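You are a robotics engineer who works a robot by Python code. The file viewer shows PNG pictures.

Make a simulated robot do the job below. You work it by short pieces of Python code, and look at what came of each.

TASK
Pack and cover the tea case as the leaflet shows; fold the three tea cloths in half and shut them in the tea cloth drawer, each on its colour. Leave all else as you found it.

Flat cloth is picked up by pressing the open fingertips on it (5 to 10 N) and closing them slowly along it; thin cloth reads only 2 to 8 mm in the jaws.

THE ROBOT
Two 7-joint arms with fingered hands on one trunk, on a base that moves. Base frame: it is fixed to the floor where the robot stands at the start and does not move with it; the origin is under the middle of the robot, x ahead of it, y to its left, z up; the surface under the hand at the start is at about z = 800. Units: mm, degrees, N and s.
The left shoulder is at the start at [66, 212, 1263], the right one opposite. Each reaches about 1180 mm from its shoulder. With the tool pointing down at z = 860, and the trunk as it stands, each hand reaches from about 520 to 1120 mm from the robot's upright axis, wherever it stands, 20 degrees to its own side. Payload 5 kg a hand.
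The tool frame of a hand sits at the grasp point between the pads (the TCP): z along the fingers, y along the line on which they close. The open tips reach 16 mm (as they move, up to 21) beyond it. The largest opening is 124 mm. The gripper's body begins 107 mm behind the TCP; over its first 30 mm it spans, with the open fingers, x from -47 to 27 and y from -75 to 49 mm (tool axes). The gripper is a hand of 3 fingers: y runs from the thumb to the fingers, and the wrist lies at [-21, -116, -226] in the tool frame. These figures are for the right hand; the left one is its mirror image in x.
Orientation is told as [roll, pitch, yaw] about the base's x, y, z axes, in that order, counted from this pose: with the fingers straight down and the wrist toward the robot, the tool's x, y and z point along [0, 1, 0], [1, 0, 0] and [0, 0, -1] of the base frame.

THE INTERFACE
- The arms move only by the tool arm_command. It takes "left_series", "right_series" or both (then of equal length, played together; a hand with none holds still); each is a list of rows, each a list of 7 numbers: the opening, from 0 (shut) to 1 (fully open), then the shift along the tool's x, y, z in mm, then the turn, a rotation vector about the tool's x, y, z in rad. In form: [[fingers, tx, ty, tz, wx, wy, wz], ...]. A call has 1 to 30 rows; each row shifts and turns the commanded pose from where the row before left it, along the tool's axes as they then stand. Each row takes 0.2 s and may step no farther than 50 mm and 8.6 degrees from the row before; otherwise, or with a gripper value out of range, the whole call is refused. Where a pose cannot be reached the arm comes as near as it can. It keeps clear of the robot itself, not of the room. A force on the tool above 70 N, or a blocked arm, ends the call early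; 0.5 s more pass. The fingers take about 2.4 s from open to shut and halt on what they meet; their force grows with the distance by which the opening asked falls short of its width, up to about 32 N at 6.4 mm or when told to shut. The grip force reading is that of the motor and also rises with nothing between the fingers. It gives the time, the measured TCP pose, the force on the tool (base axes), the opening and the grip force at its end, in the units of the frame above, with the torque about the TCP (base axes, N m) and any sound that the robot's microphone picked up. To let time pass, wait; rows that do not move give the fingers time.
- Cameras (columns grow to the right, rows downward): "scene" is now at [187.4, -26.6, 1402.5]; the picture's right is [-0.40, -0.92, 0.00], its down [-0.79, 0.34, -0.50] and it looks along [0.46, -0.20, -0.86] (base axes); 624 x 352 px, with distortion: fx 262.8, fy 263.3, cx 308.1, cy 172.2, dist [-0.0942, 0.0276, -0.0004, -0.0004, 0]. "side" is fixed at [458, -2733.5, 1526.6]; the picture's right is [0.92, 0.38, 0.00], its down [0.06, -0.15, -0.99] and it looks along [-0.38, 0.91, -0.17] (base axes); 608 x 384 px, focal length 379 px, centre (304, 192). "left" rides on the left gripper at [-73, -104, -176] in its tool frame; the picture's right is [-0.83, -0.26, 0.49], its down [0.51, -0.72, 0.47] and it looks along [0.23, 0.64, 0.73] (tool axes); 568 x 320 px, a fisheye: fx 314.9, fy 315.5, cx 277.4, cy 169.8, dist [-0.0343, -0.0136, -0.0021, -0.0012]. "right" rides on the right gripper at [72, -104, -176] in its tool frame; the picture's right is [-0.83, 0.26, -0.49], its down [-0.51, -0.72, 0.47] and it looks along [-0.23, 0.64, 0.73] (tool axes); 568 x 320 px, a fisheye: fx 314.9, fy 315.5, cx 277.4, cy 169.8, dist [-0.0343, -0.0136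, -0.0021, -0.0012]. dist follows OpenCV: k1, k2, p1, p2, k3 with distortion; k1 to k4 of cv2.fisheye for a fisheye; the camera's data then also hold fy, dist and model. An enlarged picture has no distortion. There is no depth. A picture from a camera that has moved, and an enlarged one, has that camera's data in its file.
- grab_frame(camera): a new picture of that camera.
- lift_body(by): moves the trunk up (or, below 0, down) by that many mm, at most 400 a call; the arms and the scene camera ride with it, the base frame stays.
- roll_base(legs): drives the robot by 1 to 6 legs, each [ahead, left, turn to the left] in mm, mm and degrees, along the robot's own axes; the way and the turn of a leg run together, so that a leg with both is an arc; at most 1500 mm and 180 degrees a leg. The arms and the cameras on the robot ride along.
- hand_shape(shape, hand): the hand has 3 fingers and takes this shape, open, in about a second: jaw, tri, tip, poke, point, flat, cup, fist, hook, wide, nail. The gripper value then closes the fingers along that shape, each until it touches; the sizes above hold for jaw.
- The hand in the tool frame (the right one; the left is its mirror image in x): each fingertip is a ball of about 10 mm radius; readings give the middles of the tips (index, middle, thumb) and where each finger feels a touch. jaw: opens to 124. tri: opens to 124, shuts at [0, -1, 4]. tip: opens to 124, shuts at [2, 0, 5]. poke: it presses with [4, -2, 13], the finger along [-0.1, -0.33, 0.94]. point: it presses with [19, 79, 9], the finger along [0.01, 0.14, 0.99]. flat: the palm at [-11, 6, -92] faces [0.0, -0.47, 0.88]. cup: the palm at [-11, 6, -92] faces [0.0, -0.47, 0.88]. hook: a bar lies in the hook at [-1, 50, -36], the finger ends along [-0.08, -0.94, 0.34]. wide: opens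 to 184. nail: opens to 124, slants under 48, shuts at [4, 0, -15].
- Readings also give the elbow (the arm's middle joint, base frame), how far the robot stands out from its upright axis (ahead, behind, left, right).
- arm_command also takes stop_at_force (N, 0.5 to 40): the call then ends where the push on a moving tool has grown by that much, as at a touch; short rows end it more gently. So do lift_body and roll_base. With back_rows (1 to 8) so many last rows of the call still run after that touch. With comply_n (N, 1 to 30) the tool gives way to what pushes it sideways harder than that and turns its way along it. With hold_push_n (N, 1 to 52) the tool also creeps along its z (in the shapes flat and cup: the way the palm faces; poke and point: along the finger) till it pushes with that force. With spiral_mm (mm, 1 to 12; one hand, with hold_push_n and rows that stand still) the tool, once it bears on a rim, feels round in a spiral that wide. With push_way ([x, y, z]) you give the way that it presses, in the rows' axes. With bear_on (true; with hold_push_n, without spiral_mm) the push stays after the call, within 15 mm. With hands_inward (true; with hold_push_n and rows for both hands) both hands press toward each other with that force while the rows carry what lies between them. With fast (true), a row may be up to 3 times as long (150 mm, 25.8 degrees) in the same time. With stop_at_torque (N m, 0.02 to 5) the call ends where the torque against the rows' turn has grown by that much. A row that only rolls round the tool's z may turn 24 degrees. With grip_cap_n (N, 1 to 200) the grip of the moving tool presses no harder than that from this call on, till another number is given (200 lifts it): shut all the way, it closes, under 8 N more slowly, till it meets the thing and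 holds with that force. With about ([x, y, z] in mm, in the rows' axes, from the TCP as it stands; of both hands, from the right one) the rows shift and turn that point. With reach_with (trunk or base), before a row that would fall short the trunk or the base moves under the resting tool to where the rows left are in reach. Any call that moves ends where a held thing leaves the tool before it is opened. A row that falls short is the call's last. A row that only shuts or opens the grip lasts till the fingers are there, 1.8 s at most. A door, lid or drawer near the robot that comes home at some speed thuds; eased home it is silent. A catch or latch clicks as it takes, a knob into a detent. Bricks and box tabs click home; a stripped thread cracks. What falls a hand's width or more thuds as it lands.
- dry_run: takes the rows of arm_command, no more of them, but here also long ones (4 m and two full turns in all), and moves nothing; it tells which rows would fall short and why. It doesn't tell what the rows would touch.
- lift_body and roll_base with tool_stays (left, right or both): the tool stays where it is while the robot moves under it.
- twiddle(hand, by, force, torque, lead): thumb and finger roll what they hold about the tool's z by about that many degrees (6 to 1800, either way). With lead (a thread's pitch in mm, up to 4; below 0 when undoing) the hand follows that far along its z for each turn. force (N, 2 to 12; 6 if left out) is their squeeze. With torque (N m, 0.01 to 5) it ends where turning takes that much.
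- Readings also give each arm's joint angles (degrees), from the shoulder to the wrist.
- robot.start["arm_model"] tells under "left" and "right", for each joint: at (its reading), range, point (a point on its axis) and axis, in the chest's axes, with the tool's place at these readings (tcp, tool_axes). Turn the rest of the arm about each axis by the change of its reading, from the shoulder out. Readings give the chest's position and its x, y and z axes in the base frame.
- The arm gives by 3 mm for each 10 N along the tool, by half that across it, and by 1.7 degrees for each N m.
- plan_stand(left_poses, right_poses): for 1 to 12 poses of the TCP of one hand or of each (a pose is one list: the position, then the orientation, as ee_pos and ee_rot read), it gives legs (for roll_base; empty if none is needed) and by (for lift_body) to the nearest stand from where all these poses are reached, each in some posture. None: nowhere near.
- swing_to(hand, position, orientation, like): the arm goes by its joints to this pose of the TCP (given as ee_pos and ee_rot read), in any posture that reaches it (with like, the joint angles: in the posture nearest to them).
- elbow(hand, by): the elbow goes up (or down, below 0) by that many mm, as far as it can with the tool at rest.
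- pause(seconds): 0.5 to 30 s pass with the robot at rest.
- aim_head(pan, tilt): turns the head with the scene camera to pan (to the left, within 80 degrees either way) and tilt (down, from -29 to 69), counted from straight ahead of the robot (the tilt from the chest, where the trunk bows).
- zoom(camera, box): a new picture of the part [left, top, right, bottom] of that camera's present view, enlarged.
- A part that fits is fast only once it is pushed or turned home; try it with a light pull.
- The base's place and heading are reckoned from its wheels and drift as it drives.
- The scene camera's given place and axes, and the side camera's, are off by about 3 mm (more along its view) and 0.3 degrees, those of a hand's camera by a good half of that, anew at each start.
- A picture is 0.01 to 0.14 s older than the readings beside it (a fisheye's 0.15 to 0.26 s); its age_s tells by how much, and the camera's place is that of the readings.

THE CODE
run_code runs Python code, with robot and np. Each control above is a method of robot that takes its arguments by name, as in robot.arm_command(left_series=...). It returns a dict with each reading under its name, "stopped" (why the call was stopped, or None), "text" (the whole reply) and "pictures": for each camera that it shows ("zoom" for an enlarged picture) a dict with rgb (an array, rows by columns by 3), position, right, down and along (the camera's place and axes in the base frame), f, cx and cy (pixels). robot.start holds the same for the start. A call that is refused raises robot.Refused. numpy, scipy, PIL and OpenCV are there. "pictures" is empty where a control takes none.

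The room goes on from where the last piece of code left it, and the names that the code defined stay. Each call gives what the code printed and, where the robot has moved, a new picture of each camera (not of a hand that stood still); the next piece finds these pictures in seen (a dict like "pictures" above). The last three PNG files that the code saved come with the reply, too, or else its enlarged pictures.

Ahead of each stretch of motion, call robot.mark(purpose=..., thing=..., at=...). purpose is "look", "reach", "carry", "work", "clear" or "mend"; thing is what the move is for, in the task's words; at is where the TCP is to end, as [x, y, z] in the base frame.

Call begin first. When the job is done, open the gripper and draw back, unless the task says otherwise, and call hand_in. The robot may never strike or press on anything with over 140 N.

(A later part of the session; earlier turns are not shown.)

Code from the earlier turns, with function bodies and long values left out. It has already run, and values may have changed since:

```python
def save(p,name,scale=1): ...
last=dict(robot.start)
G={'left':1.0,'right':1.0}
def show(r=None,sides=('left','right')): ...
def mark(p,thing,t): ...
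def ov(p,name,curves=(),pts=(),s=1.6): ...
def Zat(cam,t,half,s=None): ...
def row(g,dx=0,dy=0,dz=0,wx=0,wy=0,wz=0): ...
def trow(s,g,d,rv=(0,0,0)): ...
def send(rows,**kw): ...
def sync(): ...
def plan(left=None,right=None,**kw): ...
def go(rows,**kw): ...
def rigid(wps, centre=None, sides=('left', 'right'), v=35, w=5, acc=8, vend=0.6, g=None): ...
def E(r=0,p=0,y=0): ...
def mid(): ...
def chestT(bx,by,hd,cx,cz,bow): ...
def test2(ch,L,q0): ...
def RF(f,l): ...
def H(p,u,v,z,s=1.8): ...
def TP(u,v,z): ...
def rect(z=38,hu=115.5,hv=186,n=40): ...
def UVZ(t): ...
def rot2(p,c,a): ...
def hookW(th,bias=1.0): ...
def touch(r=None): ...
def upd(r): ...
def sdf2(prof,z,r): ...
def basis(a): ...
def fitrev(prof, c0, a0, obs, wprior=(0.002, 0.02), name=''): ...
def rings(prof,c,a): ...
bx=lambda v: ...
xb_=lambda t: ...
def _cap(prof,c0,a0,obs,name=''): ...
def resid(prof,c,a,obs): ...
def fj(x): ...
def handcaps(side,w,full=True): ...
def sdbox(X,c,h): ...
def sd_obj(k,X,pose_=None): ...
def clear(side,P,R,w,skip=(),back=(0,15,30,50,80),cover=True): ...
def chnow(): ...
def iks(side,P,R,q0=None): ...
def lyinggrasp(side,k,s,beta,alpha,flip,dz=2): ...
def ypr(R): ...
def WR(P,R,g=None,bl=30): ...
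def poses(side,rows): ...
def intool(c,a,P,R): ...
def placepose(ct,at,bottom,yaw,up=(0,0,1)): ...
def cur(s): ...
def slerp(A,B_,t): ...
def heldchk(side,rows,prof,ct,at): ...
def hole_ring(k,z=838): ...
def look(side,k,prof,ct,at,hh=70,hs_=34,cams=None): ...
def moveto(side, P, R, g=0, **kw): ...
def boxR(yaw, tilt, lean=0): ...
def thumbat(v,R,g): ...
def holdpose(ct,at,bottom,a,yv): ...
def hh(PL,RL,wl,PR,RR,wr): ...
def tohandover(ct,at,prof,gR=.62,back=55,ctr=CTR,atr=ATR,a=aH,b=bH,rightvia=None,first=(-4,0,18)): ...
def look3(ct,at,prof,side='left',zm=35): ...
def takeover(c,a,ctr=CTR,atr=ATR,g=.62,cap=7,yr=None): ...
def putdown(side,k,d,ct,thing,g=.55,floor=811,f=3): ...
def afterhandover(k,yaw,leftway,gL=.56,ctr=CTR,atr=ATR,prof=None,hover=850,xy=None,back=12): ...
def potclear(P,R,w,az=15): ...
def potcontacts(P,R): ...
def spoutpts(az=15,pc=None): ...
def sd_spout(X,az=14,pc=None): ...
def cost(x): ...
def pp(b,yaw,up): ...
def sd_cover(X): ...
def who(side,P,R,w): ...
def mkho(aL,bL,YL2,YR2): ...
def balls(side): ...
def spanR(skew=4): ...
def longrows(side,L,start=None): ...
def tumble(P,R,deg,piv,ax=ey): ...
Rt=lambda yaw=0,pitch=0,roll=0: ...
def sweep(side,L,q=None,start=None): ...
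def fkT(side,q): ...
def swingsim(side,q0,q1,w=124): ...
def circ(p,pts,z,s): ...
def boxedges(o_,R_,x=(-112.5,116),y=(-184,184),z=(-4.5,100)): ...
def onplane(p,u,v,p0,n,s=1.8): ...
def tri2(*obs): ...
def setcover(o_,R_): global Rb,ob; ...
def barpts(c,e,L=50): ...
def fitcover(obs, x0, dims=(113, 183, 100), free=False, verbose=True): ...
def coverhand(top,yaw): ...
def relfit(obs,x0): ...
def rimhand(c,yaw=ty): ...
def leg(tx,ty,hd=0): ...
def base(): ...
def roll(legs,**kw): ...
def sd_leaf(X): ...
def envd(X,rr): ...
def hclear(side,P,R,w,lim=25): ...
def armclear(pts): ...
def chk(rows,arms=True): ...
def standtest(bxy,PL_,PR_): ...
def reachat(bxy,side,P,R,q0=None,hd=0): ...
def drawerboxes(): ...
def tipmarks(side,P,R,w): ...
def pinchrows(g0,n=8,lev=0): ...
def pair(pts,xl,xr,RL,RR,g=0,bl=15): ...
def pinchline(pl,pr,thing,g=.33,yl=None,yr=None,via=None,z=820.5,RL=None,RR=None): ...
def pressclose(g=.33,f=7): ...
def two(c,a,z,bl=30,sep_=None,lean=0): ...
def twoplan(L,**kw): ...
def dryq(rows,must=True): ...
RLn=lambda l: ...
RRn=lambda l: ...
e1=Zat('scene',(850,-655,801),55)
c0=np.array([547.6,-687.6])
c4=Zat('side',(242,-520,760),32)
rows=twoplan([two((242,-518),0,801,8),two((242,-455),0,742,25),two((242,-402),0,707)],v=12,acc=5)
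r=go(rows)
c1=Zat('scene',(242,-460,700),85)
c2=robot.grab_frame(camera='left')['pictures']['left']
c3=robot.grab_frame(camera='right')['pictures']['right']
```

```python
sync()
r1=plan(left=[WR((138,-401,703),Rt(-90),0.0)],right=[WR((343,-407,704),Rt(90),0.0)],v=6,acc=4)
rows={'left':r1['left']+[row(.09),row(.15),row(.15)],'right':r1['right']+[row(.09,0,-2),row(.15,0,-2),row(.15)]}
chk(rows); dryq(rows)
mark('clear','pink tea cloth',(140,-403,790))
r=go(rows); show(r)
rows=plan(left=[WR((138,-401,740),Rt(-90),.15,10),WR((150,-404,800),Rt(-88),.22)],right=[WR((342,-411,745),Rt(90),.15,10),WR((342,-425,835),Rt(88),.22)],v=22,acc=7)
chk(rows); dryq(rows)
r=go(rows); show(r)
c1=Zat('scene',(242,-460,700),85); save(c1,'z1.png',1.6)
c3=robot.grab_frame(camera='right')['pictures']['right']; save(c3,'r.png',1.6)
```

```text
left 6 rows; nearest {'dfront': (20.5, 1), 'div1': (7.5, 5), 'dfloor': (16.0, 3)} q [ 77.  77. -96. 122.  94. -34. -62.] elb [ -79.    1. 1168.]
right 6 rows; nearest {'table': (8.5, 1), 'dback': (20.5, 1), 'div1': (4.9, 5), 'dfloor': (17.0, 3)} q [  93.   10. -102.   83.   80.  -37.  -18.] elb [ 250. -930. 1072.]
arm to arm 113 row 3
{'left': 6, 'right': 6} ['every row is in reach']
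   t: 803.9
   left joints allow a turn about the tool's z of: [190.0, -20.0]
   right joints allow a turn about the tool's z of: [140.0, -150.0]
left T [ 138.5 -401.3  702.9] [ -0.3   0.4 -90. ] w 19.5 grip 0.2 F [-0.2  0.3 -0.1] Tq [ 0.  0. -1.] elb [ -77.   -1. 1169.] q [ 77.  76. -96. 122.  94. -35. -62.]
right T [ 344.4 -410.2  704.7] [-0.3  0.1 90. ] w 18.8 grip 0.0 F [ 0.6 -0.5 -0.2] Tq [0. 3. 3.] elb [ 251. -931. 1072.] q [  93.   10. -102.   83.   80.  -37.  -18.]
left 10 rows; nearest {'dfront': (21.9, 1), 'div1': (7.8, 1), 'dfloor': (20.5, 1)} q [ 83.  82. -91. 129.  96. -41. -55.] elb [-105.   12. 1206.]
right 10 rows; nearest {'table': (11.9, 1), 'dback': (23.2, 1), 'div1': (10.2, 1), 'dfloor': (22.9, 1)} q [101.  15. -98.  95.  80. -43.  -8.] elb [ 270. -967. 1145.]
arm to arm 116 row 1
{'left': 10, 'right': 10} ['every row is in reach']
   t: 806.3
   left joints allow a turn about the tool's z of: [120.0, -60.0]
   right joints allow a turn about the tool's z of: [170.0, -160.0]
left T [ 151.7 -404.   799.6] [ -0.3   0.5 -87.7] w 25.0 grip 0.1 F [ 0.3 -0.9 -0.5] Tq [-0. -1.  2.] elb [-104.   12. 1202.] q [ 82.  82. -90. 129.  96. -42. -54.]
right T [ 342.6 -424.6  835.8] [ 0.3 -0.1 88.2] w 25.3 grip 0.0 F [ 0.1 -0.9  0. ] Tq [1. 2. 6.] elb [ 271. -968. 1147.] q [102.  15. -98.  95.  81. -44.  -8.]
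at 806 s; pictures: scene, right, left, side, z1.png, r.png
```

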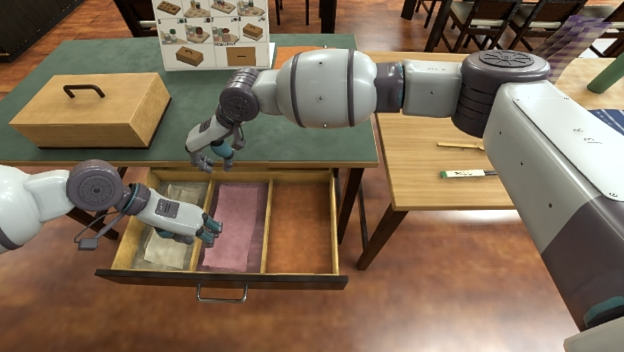

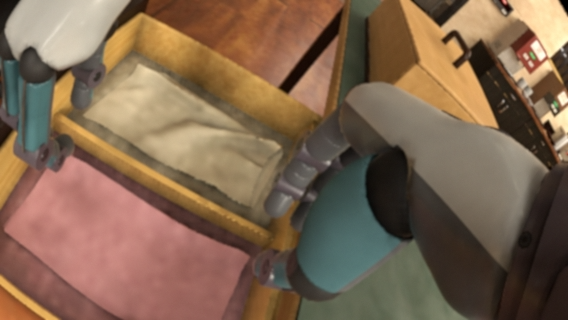

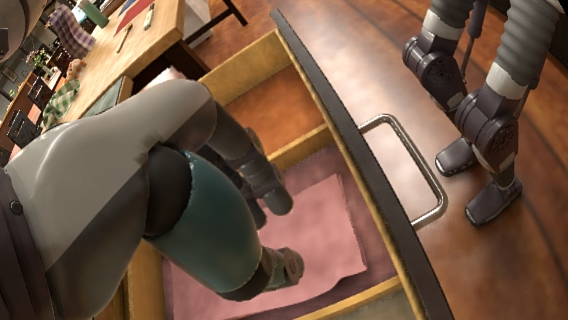

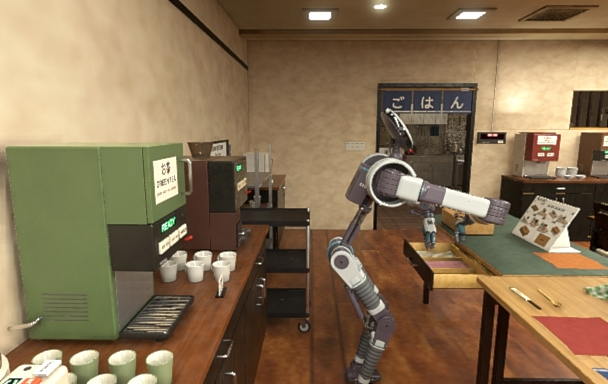

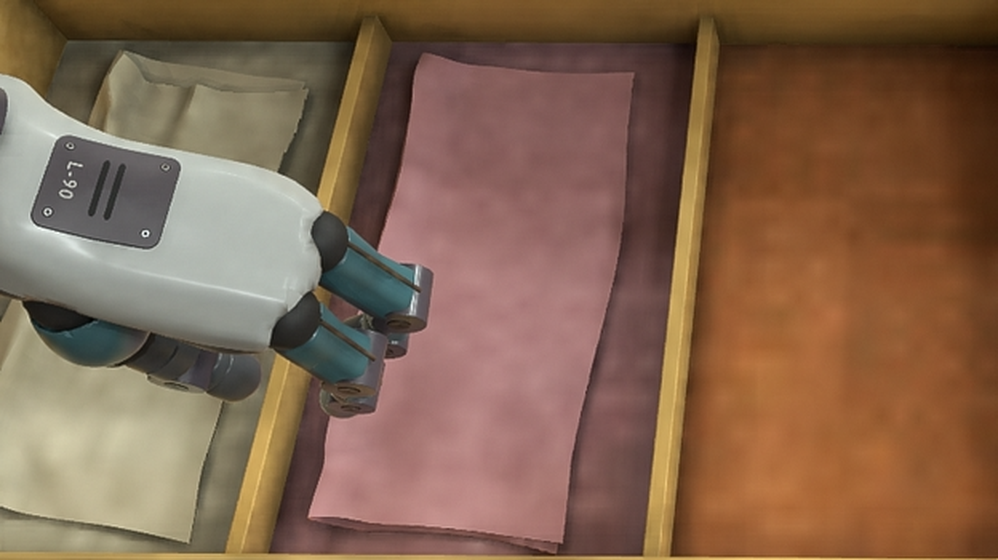

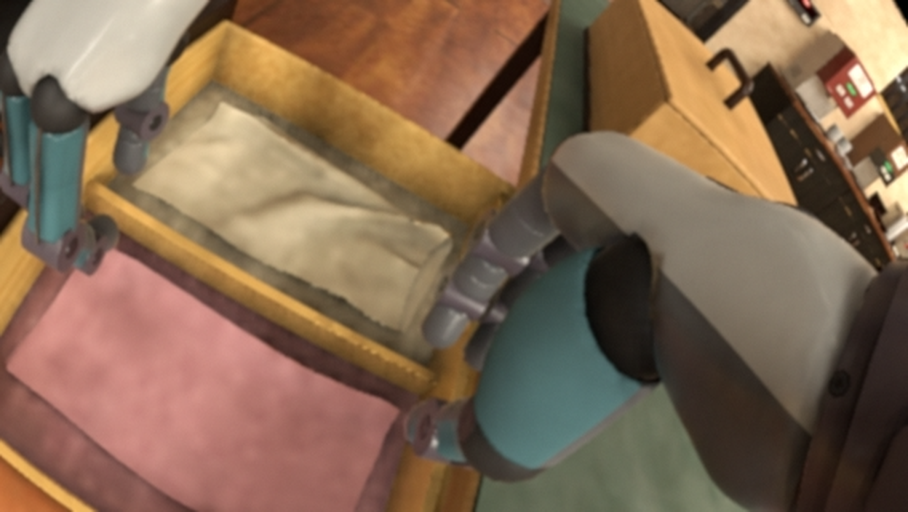

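```python
sync()
RLp=Rt(-40); RRp=Rt(40)
PLp=np.array([762,-572]); PRp=np.array([759,-730])
rows=plan(left=[WR((290,-450,868),Rt(-78),.25,60),WR((640,-545,880),Rt(-48),.25,60),WR((*PLp,845),RLp,.25,14),WR((*PLp,821),RLp,.25)],
          right=[WR((440,-560,875),Rt(75),.25,60),WR((680,-715,880),Rt(47),.25,50),WR((*PRp,845),RRp,.25,14),WR((*PRp,821),RRp,.25)],v=36,acc=8)
chk(rows); dryq(rows,must=False)
ov(e1,'z1.png',[tipmarks('left',np.array([*PLp,820.]),RLp,31),tipmarks('right',np.array([*PRp,820.]),RRp,31)])
for s,P,R in (('left',PLp,RLp),('right',PRp,RRp)):
    print(reachat(base()[0],s,[*P,816],R),reachat(base()[0],s,[P[0]-290,P[1]-15,816],R))
    pts,rs,_=handcaps(s,31); w_=np.array([*P,816])+pts@R.T; print(s,'max X',(w_[:,0]+rs).max().round(),'max Y of parts beyond X 790',(w_[:,1]+rs)[w_[:,0]+rs>790].max().round())
```

```text
left 24 rows; nearest {'table': (6.0, 24)} q [ 98.  14. -79.  34.  93. -46. -29.] elb [ 265. -373. 1131.]
right 24 rows; nearest {'table': (6.0, 24)} q [101.  13. -87.  35.  97. -44. -25.] elb [ 272. -953. 1142.]
arm to arm 35 row 12
{'left': 24, 'right': 24} ['every row is in reach']
(0, 903, [96, 13, -71, 33, 85, -48, -30]) (0, 626, [75, 42, -63, 104, 52, -58, 16])
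left max X 830.0 max Y of parts beyond X 790 -536.0
(0, 900, [101, 13, -89, 34, 99, -43, -26]) (0, 623, [88, 45, -81, 104, 54, -50, 25])
right max X 827.0 max Y of parts beyond X 790 -681.0
at 806 s; pictures: scene, side, z1.png
```

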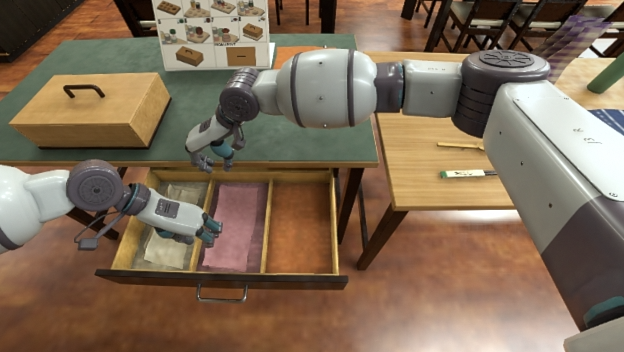

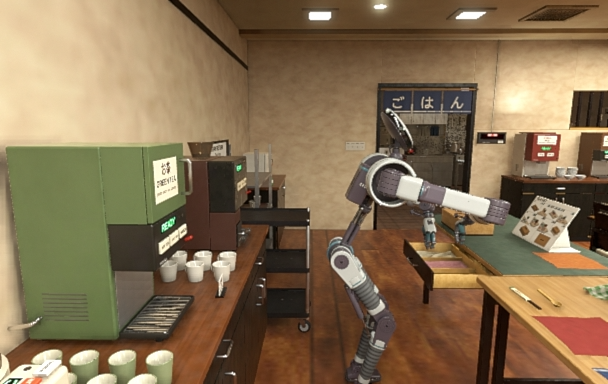

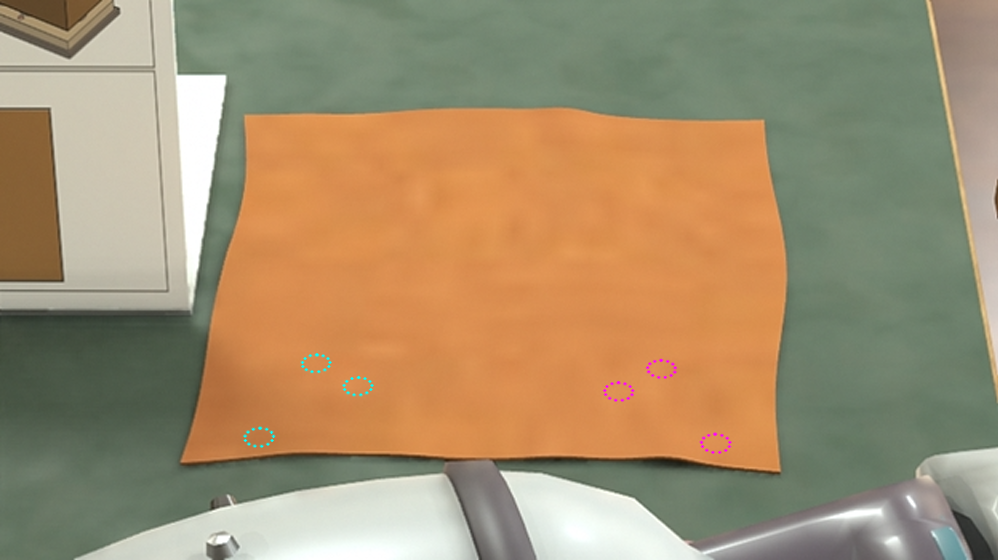

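```python
rows=plan(left=[WR((290,-440,868),Rt(-78),.25,60),WR((630,-530,880),Rt(-48),.25,60),WR((*PLp,845),RLp,.25,14),WR((*PLp,821),RLp,.25)],
          right=[WR((430,-580,875),Rt(75),.25,60),WR((660,-725,880),Rt(47),.25,50),WR((*PRp,845),RRp,.25,14),WR((*PRp,821),RRp,.25)],v=36,acc=8)
chk(rows); dryq(rows)
mark('reach','orange tea cloth',(*PLp,816))
r=go(rows); show(r)
r=go({'left':[row(.25)]*4,'right':[row(.25)]*4},hold_push_n=5); show(r)
c1=Zat('scene',(800,-650,801),65); save(c1,'z1.png',1.6)
```

```text
left 24 rows; nearest {'table': (6.0, 24)} q [ 99.  14. -79.  34.  93. -46. -29.] elb [ 266. -373. 1131.]
right 24 rows; nearest {'table': (6.0, 24)} q [101.  13. -87.  35.  97. -44. -25.] elb [ 272. -953. 1142.]
arm to arm 38 row 9
{'left': 24, 'right': 24} ['every row is in reach']
   t: 811.5
   left joints allow a turn about the tool's z of: [10.0, -90.0]
   right joints allow a turn about the tool's z of: [90.0, -10.0]
left T [ 761.1 -573.3  819.7] [ -0.2  -0.1 -40.1] w 28.9 grip 0.1 F [ 0.2  0.2 -0.5] Tq [-1. -0.  1.] elb [ 267. -377. 1130.] q [ 99.  14. -80.  33.  94. -46. -30.]
right T [ 758.  -728.9  823.9] [-0.3 -0.1 40.2] w 29.1 grip 0.0 F [ 0.7  0.4 -0.1] Tq [2. 0. 4.] elb [ 271. -957. 1144.] q [100.  13. -86.  35.  96. -44. -25.]
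   t: 812.6
   left joints allow a turn about the tool's z of: [10.0, -90.0]
   right joints allow a turn about the tool's z of: [90.0, -10.0]
left T [ 760.6 -572.4  816.7] [ -0.1  -0.1 -40.1] w 30.1 grip 0.1 F [1.  0.1 4.6] Tq [4. 4. 0.] elb [ 267. -379. 1130.] q [ 98.  13. -80.  32.  94. -46. -31.]
right T [ 757.9 -728.6  815.6] [-0.4  0.1 40.3] w 29.3 grip 0.0 F [0.2 0.5 2.1] Tq [-6.  5. -1.] elb [ 270. -945. 1138.] q [100.  13. -86.  34.  96. -43. -26.]
at 813 s; pictures: scene, right, left, side, z1.png
```

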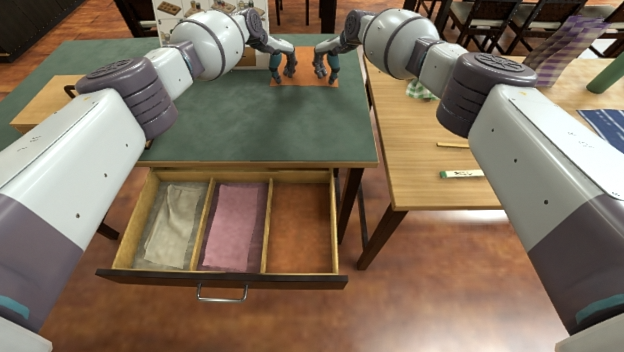

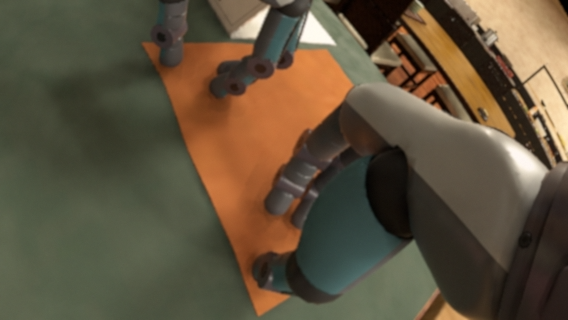

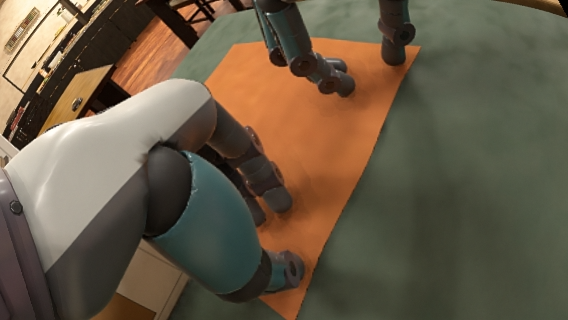

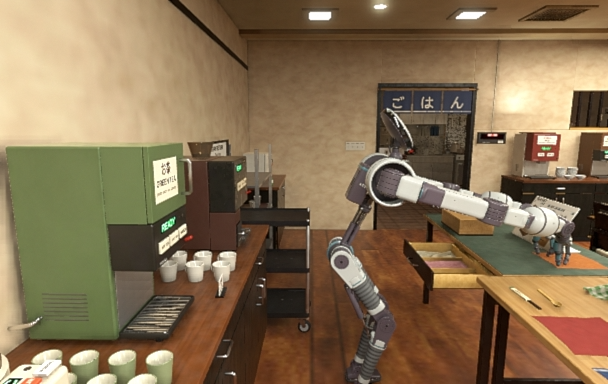

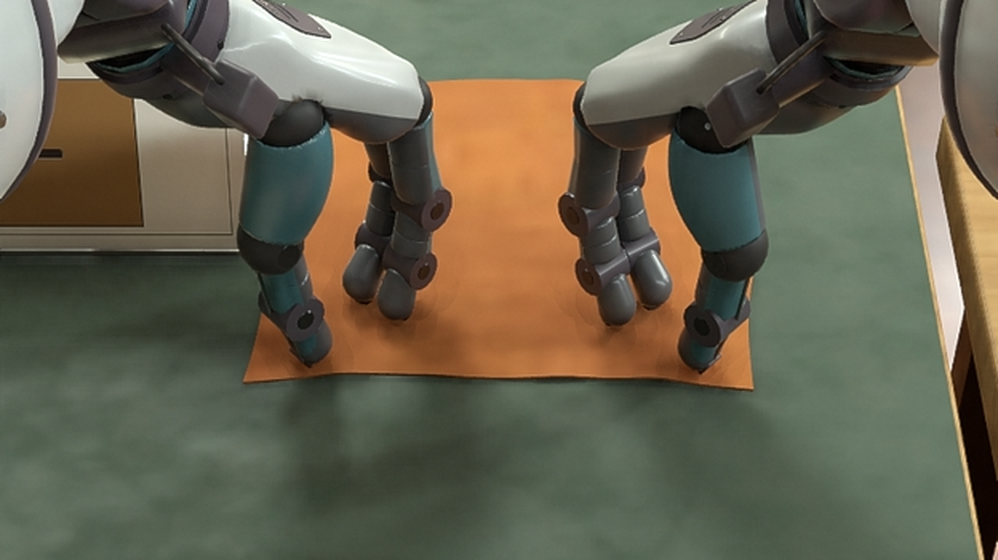

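```python
sync()
prof=np.array([0,3,7,12,17,21,23,24,24,24,24,24,23,21,18,14,9,4.]); prof/=prof.sum()
rows={s:[trow(s,.25,np.array([-292*f,-20*f,0])) for f in prof] for s in ('left','right')}
chk(rows); dryq(rows)
mark('work','orange tea cloth',(469,-592,816))
r=go(rows,hold_push_n=5); show(r)
c1=Zat('scene',(560,-670,801),75); save(c1,'z1.png',1.6)
c2=robot.grab_frame(camera='left')['pictures']['left']; save(c2,'l.png',1.6)
c3=robot.grab_frame(camera='right')['pictures']['right']; save(c3,'r.png',1.6)
```

```text
left 18 rows; nearest {'table': (1.7, 1)} q [ 94.  45. -89. 104.  55. -46.  28.] elb [ 148. -143. 1132.]
right 18 rows; nearest {'table': (0.5, 1)} q [ 99.  46. -96. 104.  55. -43.  31.] elb [  157. -1196.  1158.]
arm to arm 58 row 1
{'left': 18, 'right': 18} ['every row is in reach']
   t: 816.8
   left joints allow a turn about the tool's z of: [190.0, -150.0]
   right joints allow a turn about the tool's z of: [150.0, -190.0]
left T [ 470.8 -592.3  815.8] [ -0.1  -0.2 -40.1] w 31.4 grip 0.0 F [0.8 0.2 5. ] Tq [ 2.  4. -2.] elb [ 143. -144. 1117.] q [ 91.  45. -85. 104.  55. -47.  26.]
right T [ 467.7 -748.4  817.1] [-0.4  0.1 40.3] w 30.1 grip 0.1 F [1.2 0.7 5.4] Tq [-7. 10.  2.] elb [  151. -1196.  1143.] q [ 96.  46. -92. 104.  55. -45.  29.]
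at 817 s; pictures: scene, right, left, side, z1.png, l.png, r.png
```

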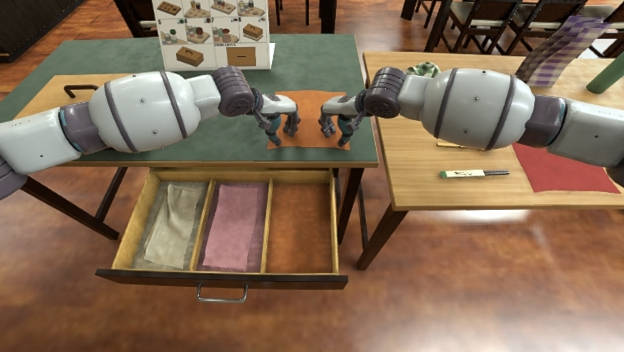

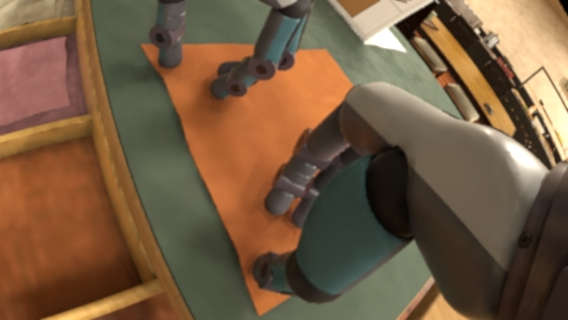

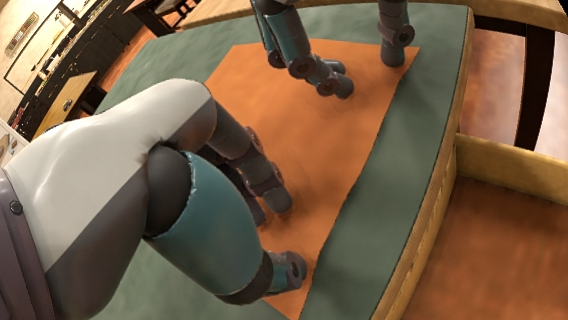

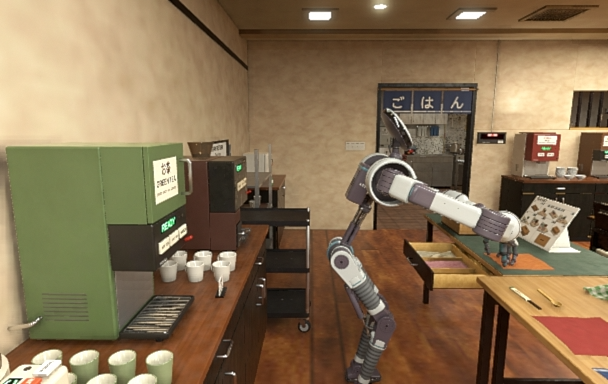

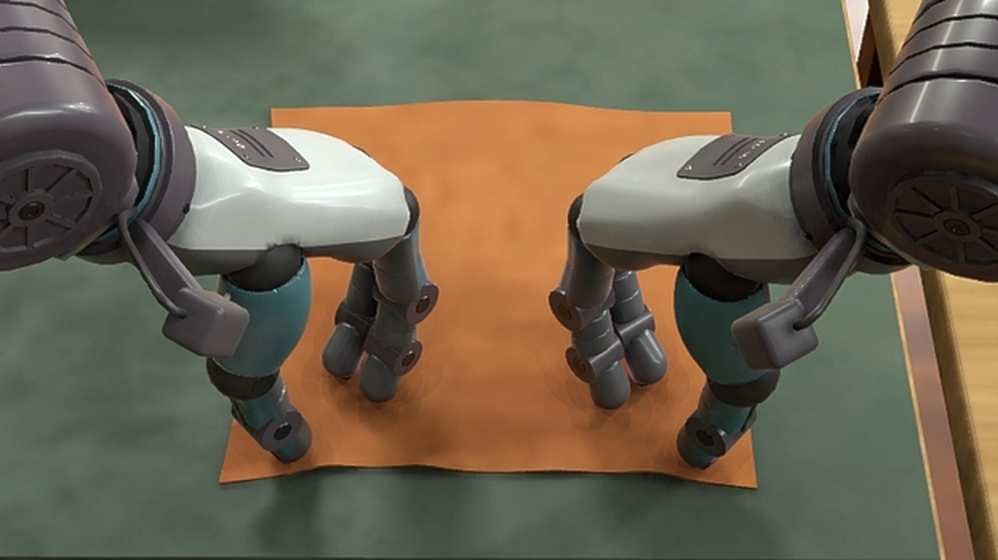

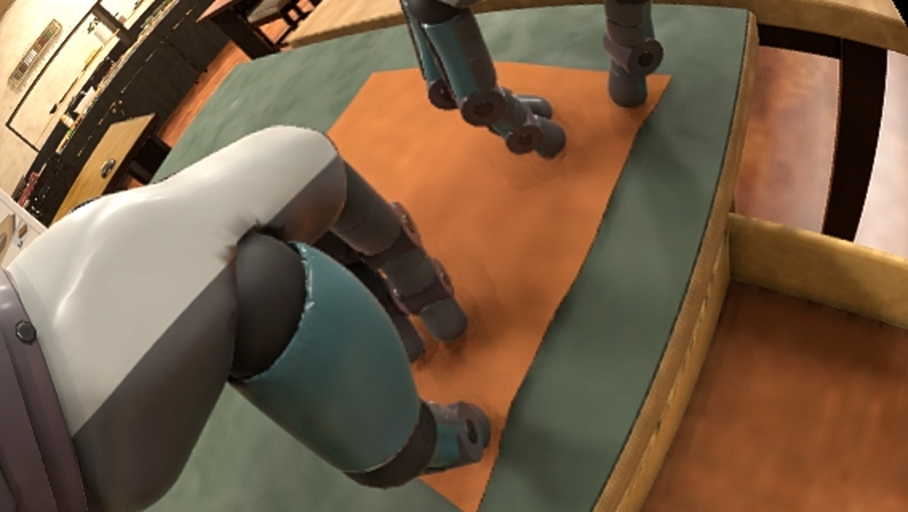

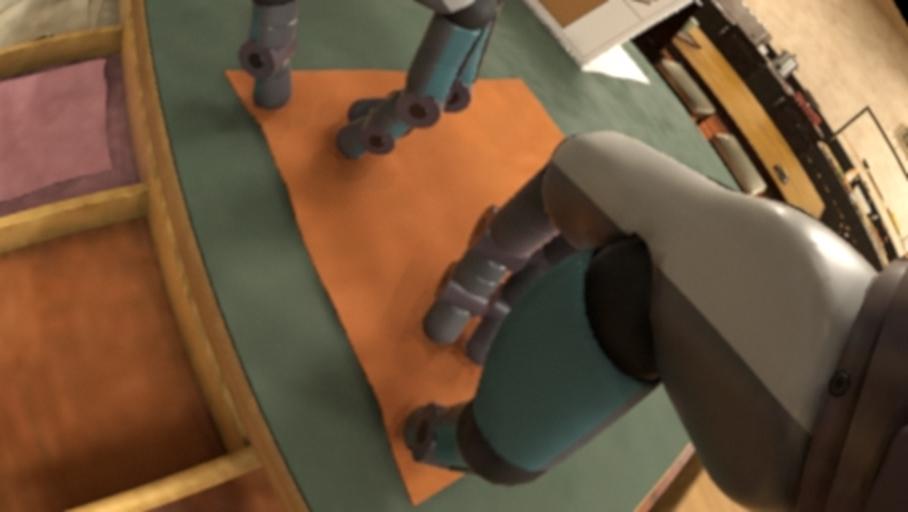

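```python
C={n:H(c1,u,v,802,1.6) for n,(u,v) in dict(NL=(219,483),NR=(757,488),FR=(731,113),FL=(272,108),Nm=(490,472),Fm=(500,100)).items()}
for n in C: print(n,C[n].round(1))
print('hand cams NL',H(c3,226,70,802,1.6).round(1),'NR',H(c3,415,505,802,1.6).round(1),H(c2,671,75,802,1.6).round(1),'FL',H(c3,521,78,802,1.6).round(1),'FR',H(c2,372,73,802,1.6).round(1))
mn=(C['NL']+C['NR'])/2; mf=(C['FL']+C['FR'])/2; print(mn,mf)
u=(mf-mn)/np.linalg.norm(mf-mn); a=np.degrees(np.arctan2(u[1],u[0])); print(a)
xl=C['Nm'][0]+25; xr=C['Fm'][0]-31
pl=np.array([xl,np.interp(xl,[mn[0],mf[0]],[mn[1],mf[1]])-6]); pr=np.array([xr,np.interp(xr,[mn[0],mf[0]],[mn[1],mf[1]])-6]); print(pl,pr,np.linalg.norm(pr-pl))
RL=Rt(a-90); RR=Rt(a+90)
sync()
rows=plan(left=[WR((470,-592,840),Rt(-40),.25,12),WR((462,-612,852),Rt(-62),.3,25),WR((*pl,848),RL,.33,12),WR((*pl,832),RL,.33)],
          right=[WR((468,-749,840),Rt(40),.25,12),WR((590,-745,858),Rt(62),.3,40),WR((*pr,848),RR,.33,12),WR((*pr,832),RR,.33)],v=30,acc=8)
chk(rows); dryq(rows,must=False)
```

```text
NL [ 431.7 -543.6  802. ]
NR [ 430.  -789.1  802. ]
FR [ 690.4 -797.1  802. ]
FL [ 693.3 -548.   802. ]
Nm [ 438.8 -667.4  802. ]
Fm [ 700.6 -671.9  802. ]
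hand cams NL [ 435.8 -541.2  802. ] NR [ 434.3 -789.9  802. ] [ 431.7 -793.5  802. ] FL [ 699.8 -543.1  802. ] FR [ 699.1 -800.1  802. ]
[ 430.8 -666.3  802. ] [ 691.8 -672.5  802. ]
-1.3561534645395505
[ 463.8 -673.1] [ 669.6 -678. ] 205.83871352427158
left 13 rows; nearest {'table': (8.2, 1)} q [ 93.  33. -82.  87.  98. -57. -47.] elb [ 201. -224. 1109.]
right 13 rows; nearest {'table': (9.9, 1)} q [ 98.  10. -76.  32. 108. -69. -76.] elb [ 272. -925. 1133.]
arm to arm 48 row 4
{'left': 13, 'right': 13} ['every row is in reach']
at 817 s; pictures: scene, side
```

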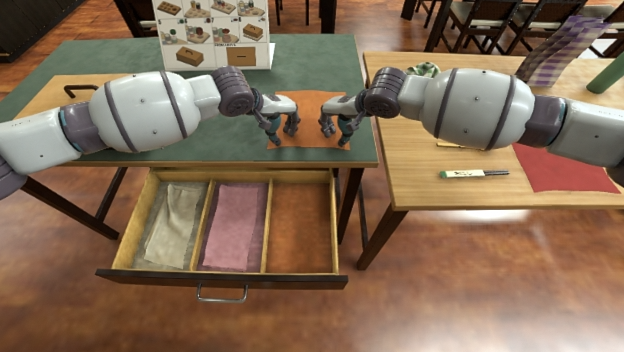

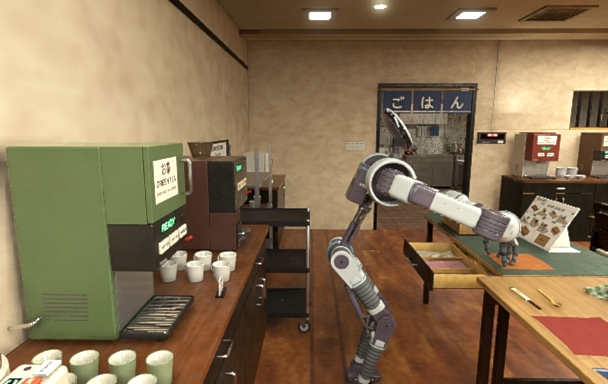

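```python
pl=np.array([464.5,-673.]); pr=np.array([669.5,-677.5])
rows=plan(left=[WR((470,-592,840),Rt(-40),.25,12),WR((462,-612,852),Rt(-62),.3,25),WR((*pl,848),RL,.33,12),WR((*pl,820.5),RL,.33)],
          right=[WR((468,-749,840),Rt(40),.25,12),WR((590,-745,858),Rt(62),.3,40),WR((*pr,848),RR,.33,12),WR((*pr,820.5),RR,.33)],v=28,acc=6)
chk(rows); dryq(rows)
mark('reach','orange tea cloth',(*pl,816))
r=go(rows); show(r)
c1=Zat('scene',(560,-670,801),75); save(c1,'z1.png',1.6)
for s,P in (('left',pl),('right',pr)): print(s,(cur(s)[0][:2]-P).round(1))
```

```text
left 15 rows; nearest {'table': (5.5, 15)} q [ 92.  33. -82.  87.  98. -56. -47.] elb [ 200. -226. 1104.]
right 15 rows; nearest {'table': (5.5, 15)} q [ 98.   9. -76.  30. 109. -69. -77.] elb [ 271. -918. 1129.]
arm to arm 48 row 5
{'left': 15, 'right': 15} ['every row is in reach']
   t: 820.3
   left joints allow a turn about the tool's z of: [100.0, -160.0]
   right joints allow a turn about the tool's z of: [150.0, 0.0]
left T [ 464.2 -674.1  819.3] [  0.   -0.2 -91.3] w 39.7 grip 0.0 F [ 0.3 -0.7  0.3] Tq [0. 1. 0.] elb [ 202. -226. 1115.] q [ 94.  33. -85.  87.  99. -55. -48.]
right T [ 670.2 -676.6  817.2] [-0.2 -0.4 88.5] w 39.0 grip 0.1 F [ 0.1 -0.2  0.4] Tq [ 6. -2. -4.] elb [ 272. -924. 1129.] q [ 98.   9. -78.  31. 110. -68. -78.]
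left [-0.3 -1.1]
right [0.7 0.9]
at 820 s; pictures: scene, right, left, side, z1.png
```

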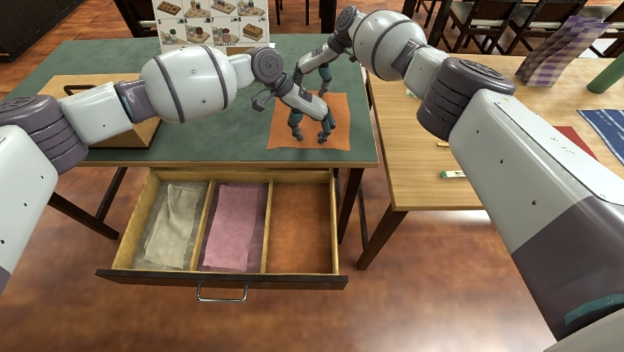

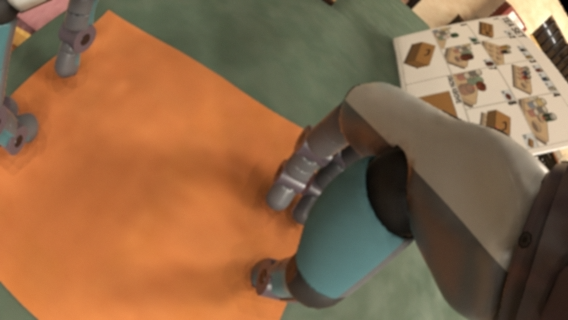

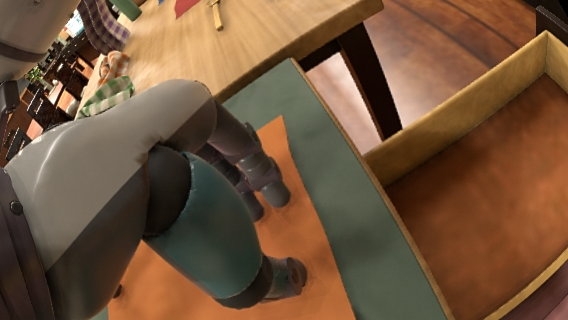

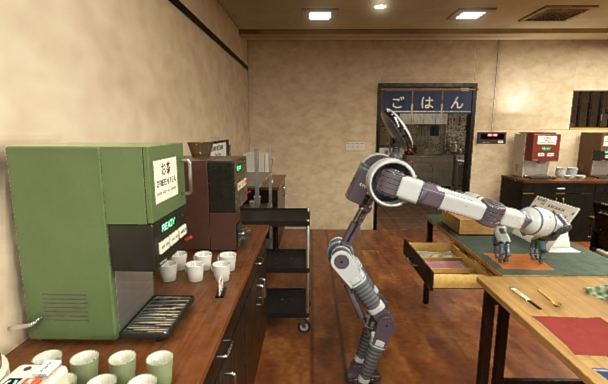

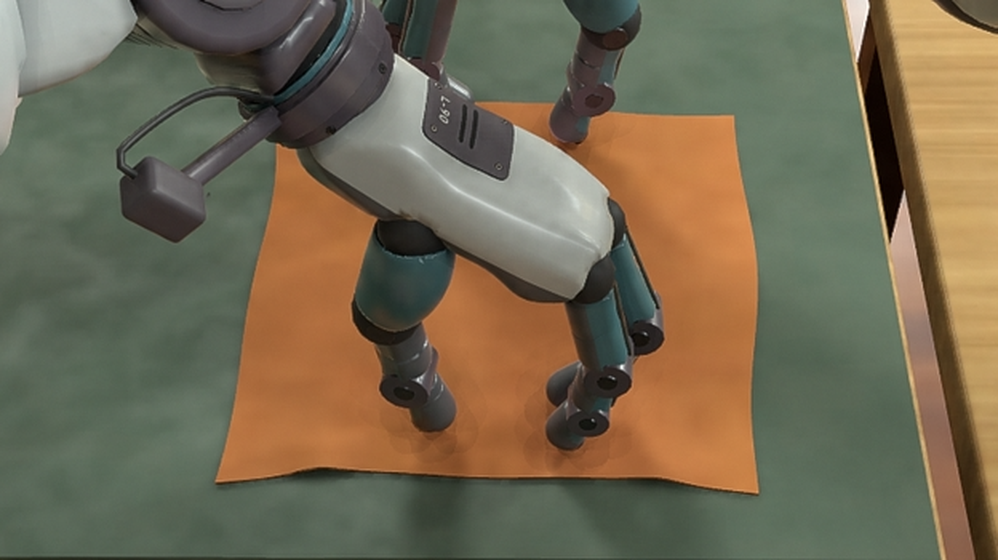

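```python
pressclose()
c1=Zat('scene',(560,-670,801),75); save(c1,'z1.png',1.6)
c3=robot.grab_frame(camera='right')['pictures']['right']; save(c3,'r.png',1.6)
```

```text
t: 821.7
   left joints allow a turn about the tool's z of: [100.0, -160.0]
   right joints allow a turn about the tool's z of: [150.0, 0.0]
left T [ 463.5 -672.3  815.6] [  0.1  -0.3 -91.2] w 41.7 grip 0.0 F [0.7 0.  7.1] Tq [-4.  3. -1.] elb [ 201. -227. 1111.] q [ 94.  33. -85.  87.  99. -54. -48.]
right T [ 669.9 -676.3  816.8] [-0.3 -0.2 88.5] w 40.3 grip 0.1 F [0.6 0.2 6.6] Tq [-1. -2.  5.] elb [ 271. -919. 1128.] q [ 98.   9. -78.  30. 110. -68. -78.]
STOPPED stopped in row 2 (left hand): the held thing left the tool; the commanded pose is now the measured one
   t: 822.9
   left joints allow a turn about the tool's z of: [100.0, -160.0]
   right joints allow a turn about the tool's z of: [150.0, 0.0]
   stopped in row 2 (left hand): the held thing left the tool; the commanded pose is now the measured one
left T [ 463.9 -672.1  816. ] [  0.1  -0.4 -91.1] w 29.5 grip 0.1 F [0.5 1.9 8.5] Tq [-10.  -2.   1.] elb [ 202. -225. 1115.] q [ 94.  33. -85.  87.  99. -54. -48.]
right T [ 667.9 -675.9  813.8] [-0.2 -0.4 88.5] w 21.7 grip 11.9 F [0.  1.5 2.2] Tq [ 5. -2.  1.] elb [ 270. -920. 1127.] q [ 98.   9. -78.  30. 110. -68. -78.]
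[[-8.4, 29.3, 5.1], [14.3, 26.4, 6.2], [0.3, -27.2, 3.7]] [[8.4, 14.1, 3.3], [-16.2, 17.4, 2.5], [1.6, -10.4, 0.0]]
at 823 s; pictures: scene, right, left, side, z1.png, r.png
```

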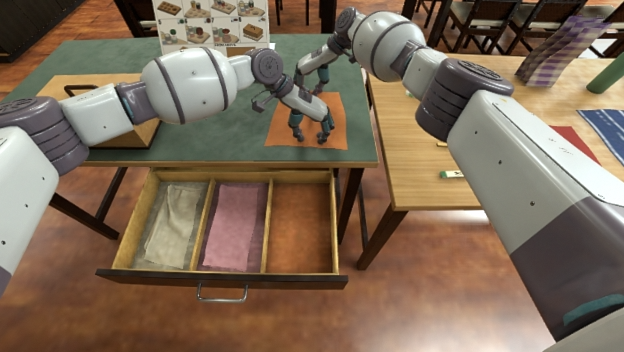

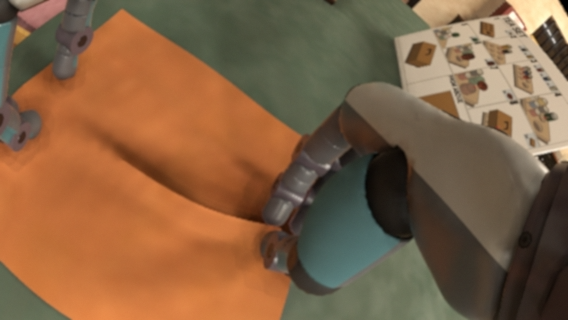

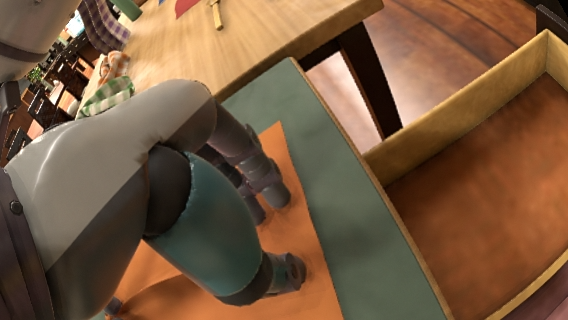

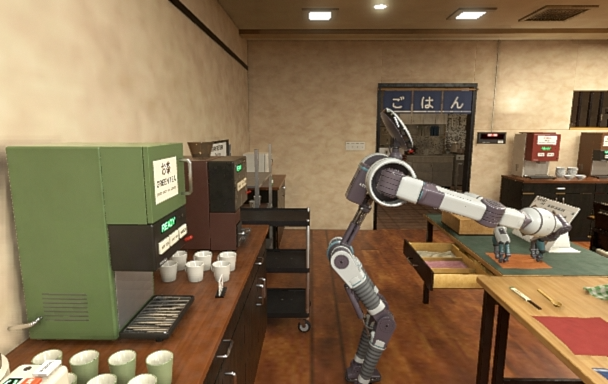

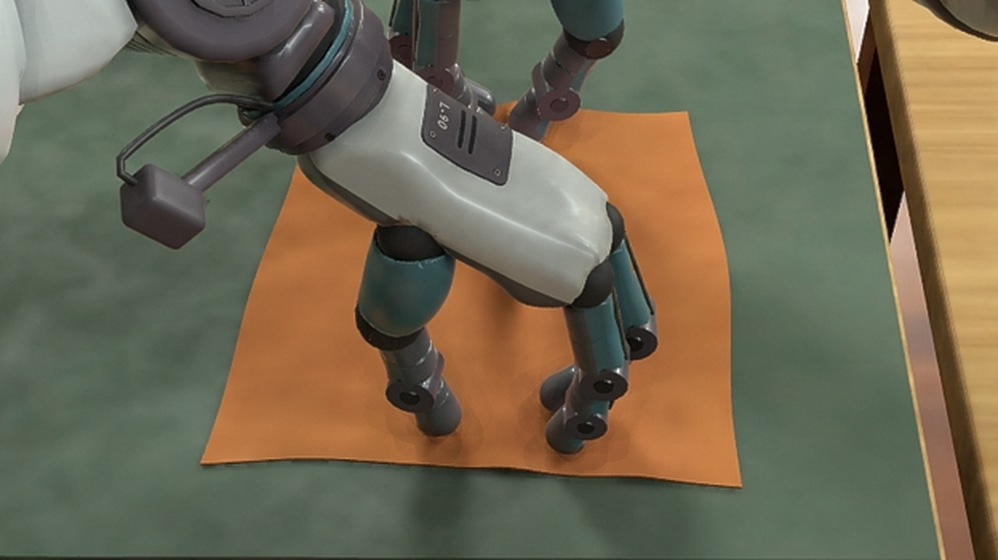

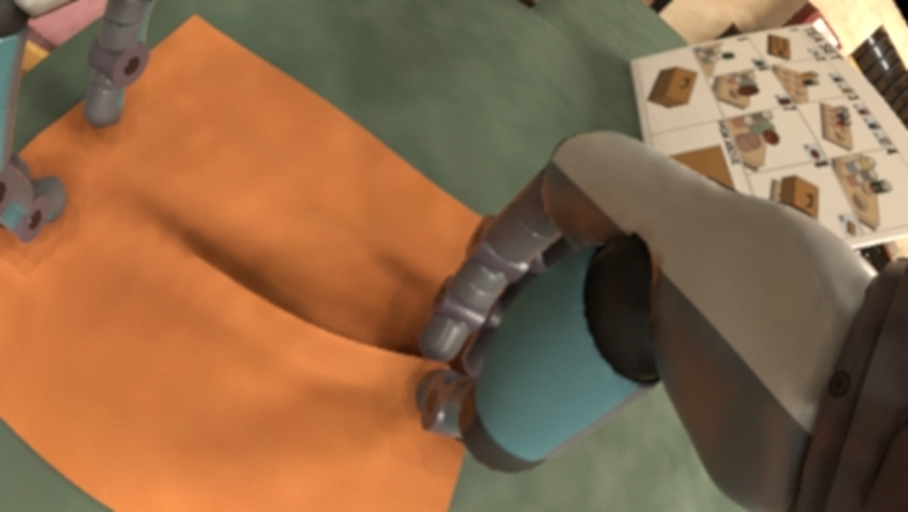

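```python
for n,(u,v) in dict(NL=(201,463),NR=(742,487),FR=(688,112),L1=(298,168),L2=(250,290),R2=(730,280),Nm=(480,466),N3=(565,473)).items(): print(n,H(c1,u,v,802,1.6).round(1))
print('before',[H(e_,u,v,802,1.6).round(1) for e_,u,v in ((c1,216,482),(c1,759,493),(c1,734,116),(c1,275,168),(c1,253,290),(c1,758,280))])
for s in ('left','right'):
    P,R=cur(s); print(s,[(P+R@np.array(t)).round(1) for t in last[s+'_fingertips']])
```

```text
NL [ 443.5 -533.8  802. ]
NR [ 430.6 -782.2  802. ]
FR [ 691.4 -773.6  802. ]
L1 [ 645.3 -565.   802. ]
L2 [ 555.1 -547.2  802. ]
R2 [ 563.4 -786.7  802. ]
Nm [ 442.4 -662.5  802. ]
N3 [ 438.4 -701.5  802. ]
before [array([ 432.3, -541.8,  802. ]), array([ 427.1, -789.6,  802. ]), array([ 688.2, -798.3,  802. ]), array([ 645.2, -552.9,  802. ]), array([ 555.1, -548.7,  802. ]), array([ 563.4, -800.7,  802. ])]
left [array([ 454.9, -701.3,  811.1]), array([ 477.6, -698.9,  810. ]), array([ 464.7, -645. ,  812.1])]
right [array([ 659.9, -661.5,  810.6]), array([ 684.5, -658.9,  811.5]), array([ 666. , -686.2,  813.7])]
at 823 s; pictures: none, as the robot has not moved
```

```python
sync(); G['left']=.26
pl=np.array([467.,-664.5])
mark('mend','orange tea cloth',(*pl,816))
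rows=plan(left=[WR((464,-672,826),RL,.27,3),WR((*pl,826),RL,.33,3),WR((*pl,819),RL,.33)],v=8,acc=5); chk(rows); dryq(rows)
r=go(rows); show(r)
c1=Zat('scene',(560,-670,801),75); save(c1,'z1.png',1.6)
```

```text
left 5 rows; nearest {'table': (4.0, 5)} q [ 94.  33. -84.  86. 100. -55. -49.] elb [ 200. -222. 1112.]
arm to arm 103 row 2
{'left': 5} ['every row is in reach']
   t: 824.5
   left joints allow a turn about the tool's z of: [110.0, -160.0]
left T [ 466.  -665.8  817.7] [  0.    0.2 -91.2] w 39.7 grip 0.0 F [ 0.3 -0.1 -0.7] Tq [-0. -3.  0.] elb [ 202. -222. 1111.] q [ 94.  33. -84.  86.  99. -55. -48.]
right T [ 668.8 -676.8  815.7] [-0.2 -0.4 88.5] w 17.0 grip 1.3 F [-0.3  0.3  5.8] Tq [-1.  3.  5.] elb [ 271. -919. 1125.] q [ 98.   9. -78.  30. 110. -68. -78.]
at 825 s; pictures: scene, left, side, z1.png
```

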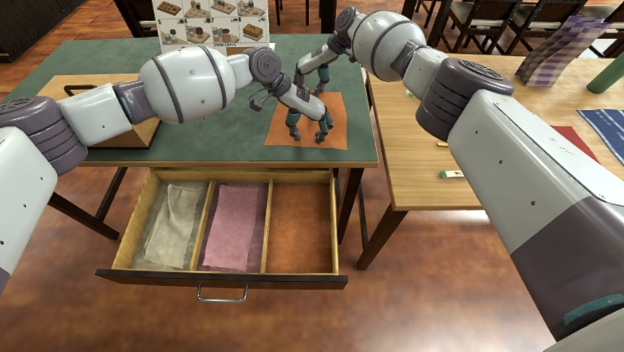

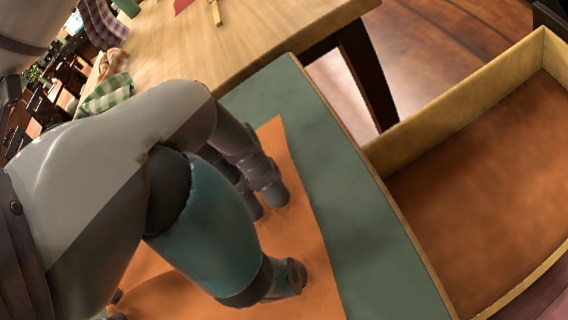

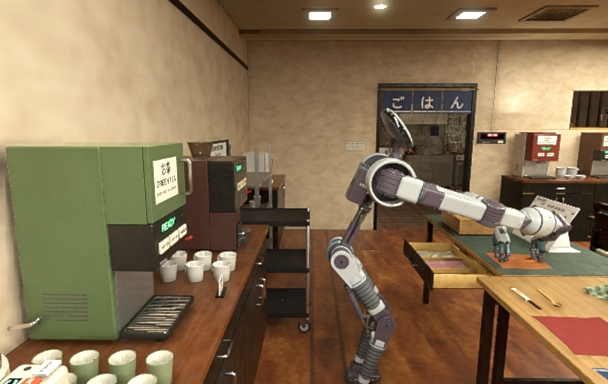

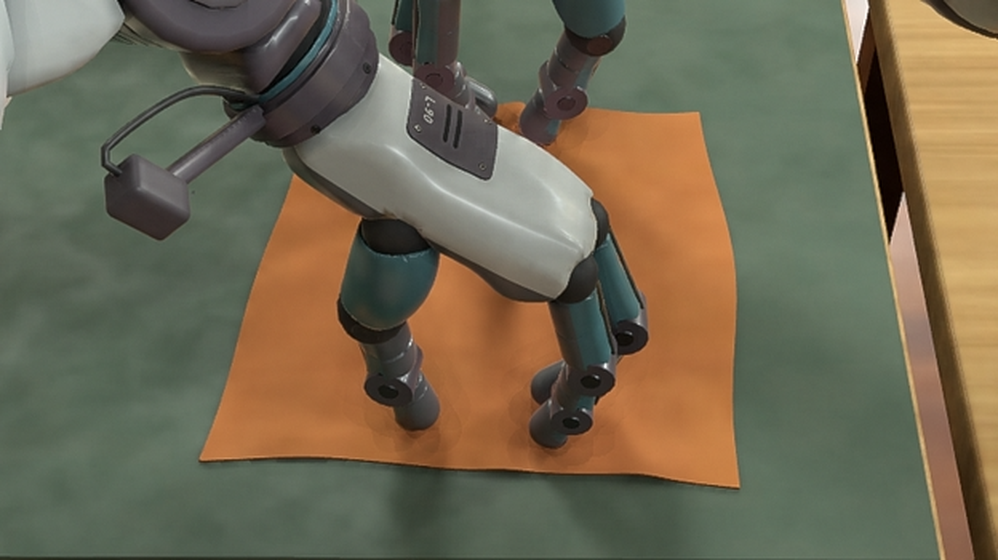

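```python
mark('work','orange tea cloth',(466,-666,816))
def finishpinch():
    for k in range(4):
        gl,gr=[(min(.33,last[s+'_width']/124) if last[s+'_grip_force']<15 else 0.) for s in ('left','right')]
        if k==0:
            r=send({'left':[row(gl)]*3,'right':[row(gr)]*3},hold_push_n=7); show(r)
        r=send({'left':pinchrows(gl,10),'right':pinchrows(gr,10)},hold_push_n=7); show(r); print(last['left_fingertips'],last['right_fingertips'])
        break
finishpinch()
c1=Zat('scene',(560,-670,801),75); save(c1,'z1.png',1.6)
c3=robot.grab_frame(camera='right')['pictures']['right']; save(c3,'r.png',1.6)
```

```text
t: 825.7
   left joints allow a turn about the tool's z of: [110.0, -160.0]
   right joints allow a turn about the tool's z of: [160.0, 0.0]
left T [ 465.8 -665.4  816.6] [ -0.    0.1 -91.2] w 39.7 grip 0.1 F [-0.9  0.1  6.9] Tq [-1.  3. -2.] elb [ 201. -223. 1111.] q [ 93.  33. -84.  86.  99. -55. -48.]
right T [ 668.8 -676.3  817.2] [-0.2 -0.4 88.5] w 17.1 grip 0.0 F [0.9 0.  7.5] Tq [5. 6. 1.] elb [ 273. -918. 1128.] q [ 98.   9. -78.  30. 110. -68. -78.]
   t: 830.5
   left joints allow a turn about the tool's z of: [110.0, -160.0]
   right joints allow a turn about the tool's z of: [160.0, 0.0]
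left T [ 465.6 -665.8  817.3] [  0.1   0.  -91.1] w 3.8 grip 24.7 F [0.4 0.5 7.1] Tq [-2.  4.  3.] elb [ 200. -222. 1108.] q [ 93.  33. -84.  86.  99. -55. -48.]
right T [ 668.3 -676.9  816.3] [-0.2 -0.4 88.5] w 3.6 grip 24.8 F [-1.4 -0.9  8.6] Tq [5. 6. 2.] elb [ 272. -919. 1126.] q [ 98.   9. -77.  30. 110. -68. -78.]
[[-8.3, 10.9, 4.2], [14.9, 6.9, 2.5], [-1.0, -6.2, 2.5]] [[8.1, 9.6, 4.0], [-15.6, 8.7, 3.1], [0.3, -7.6, 1.7]]
at 831 s; pictures: scene, right, left, side, z1.png, r.png
```

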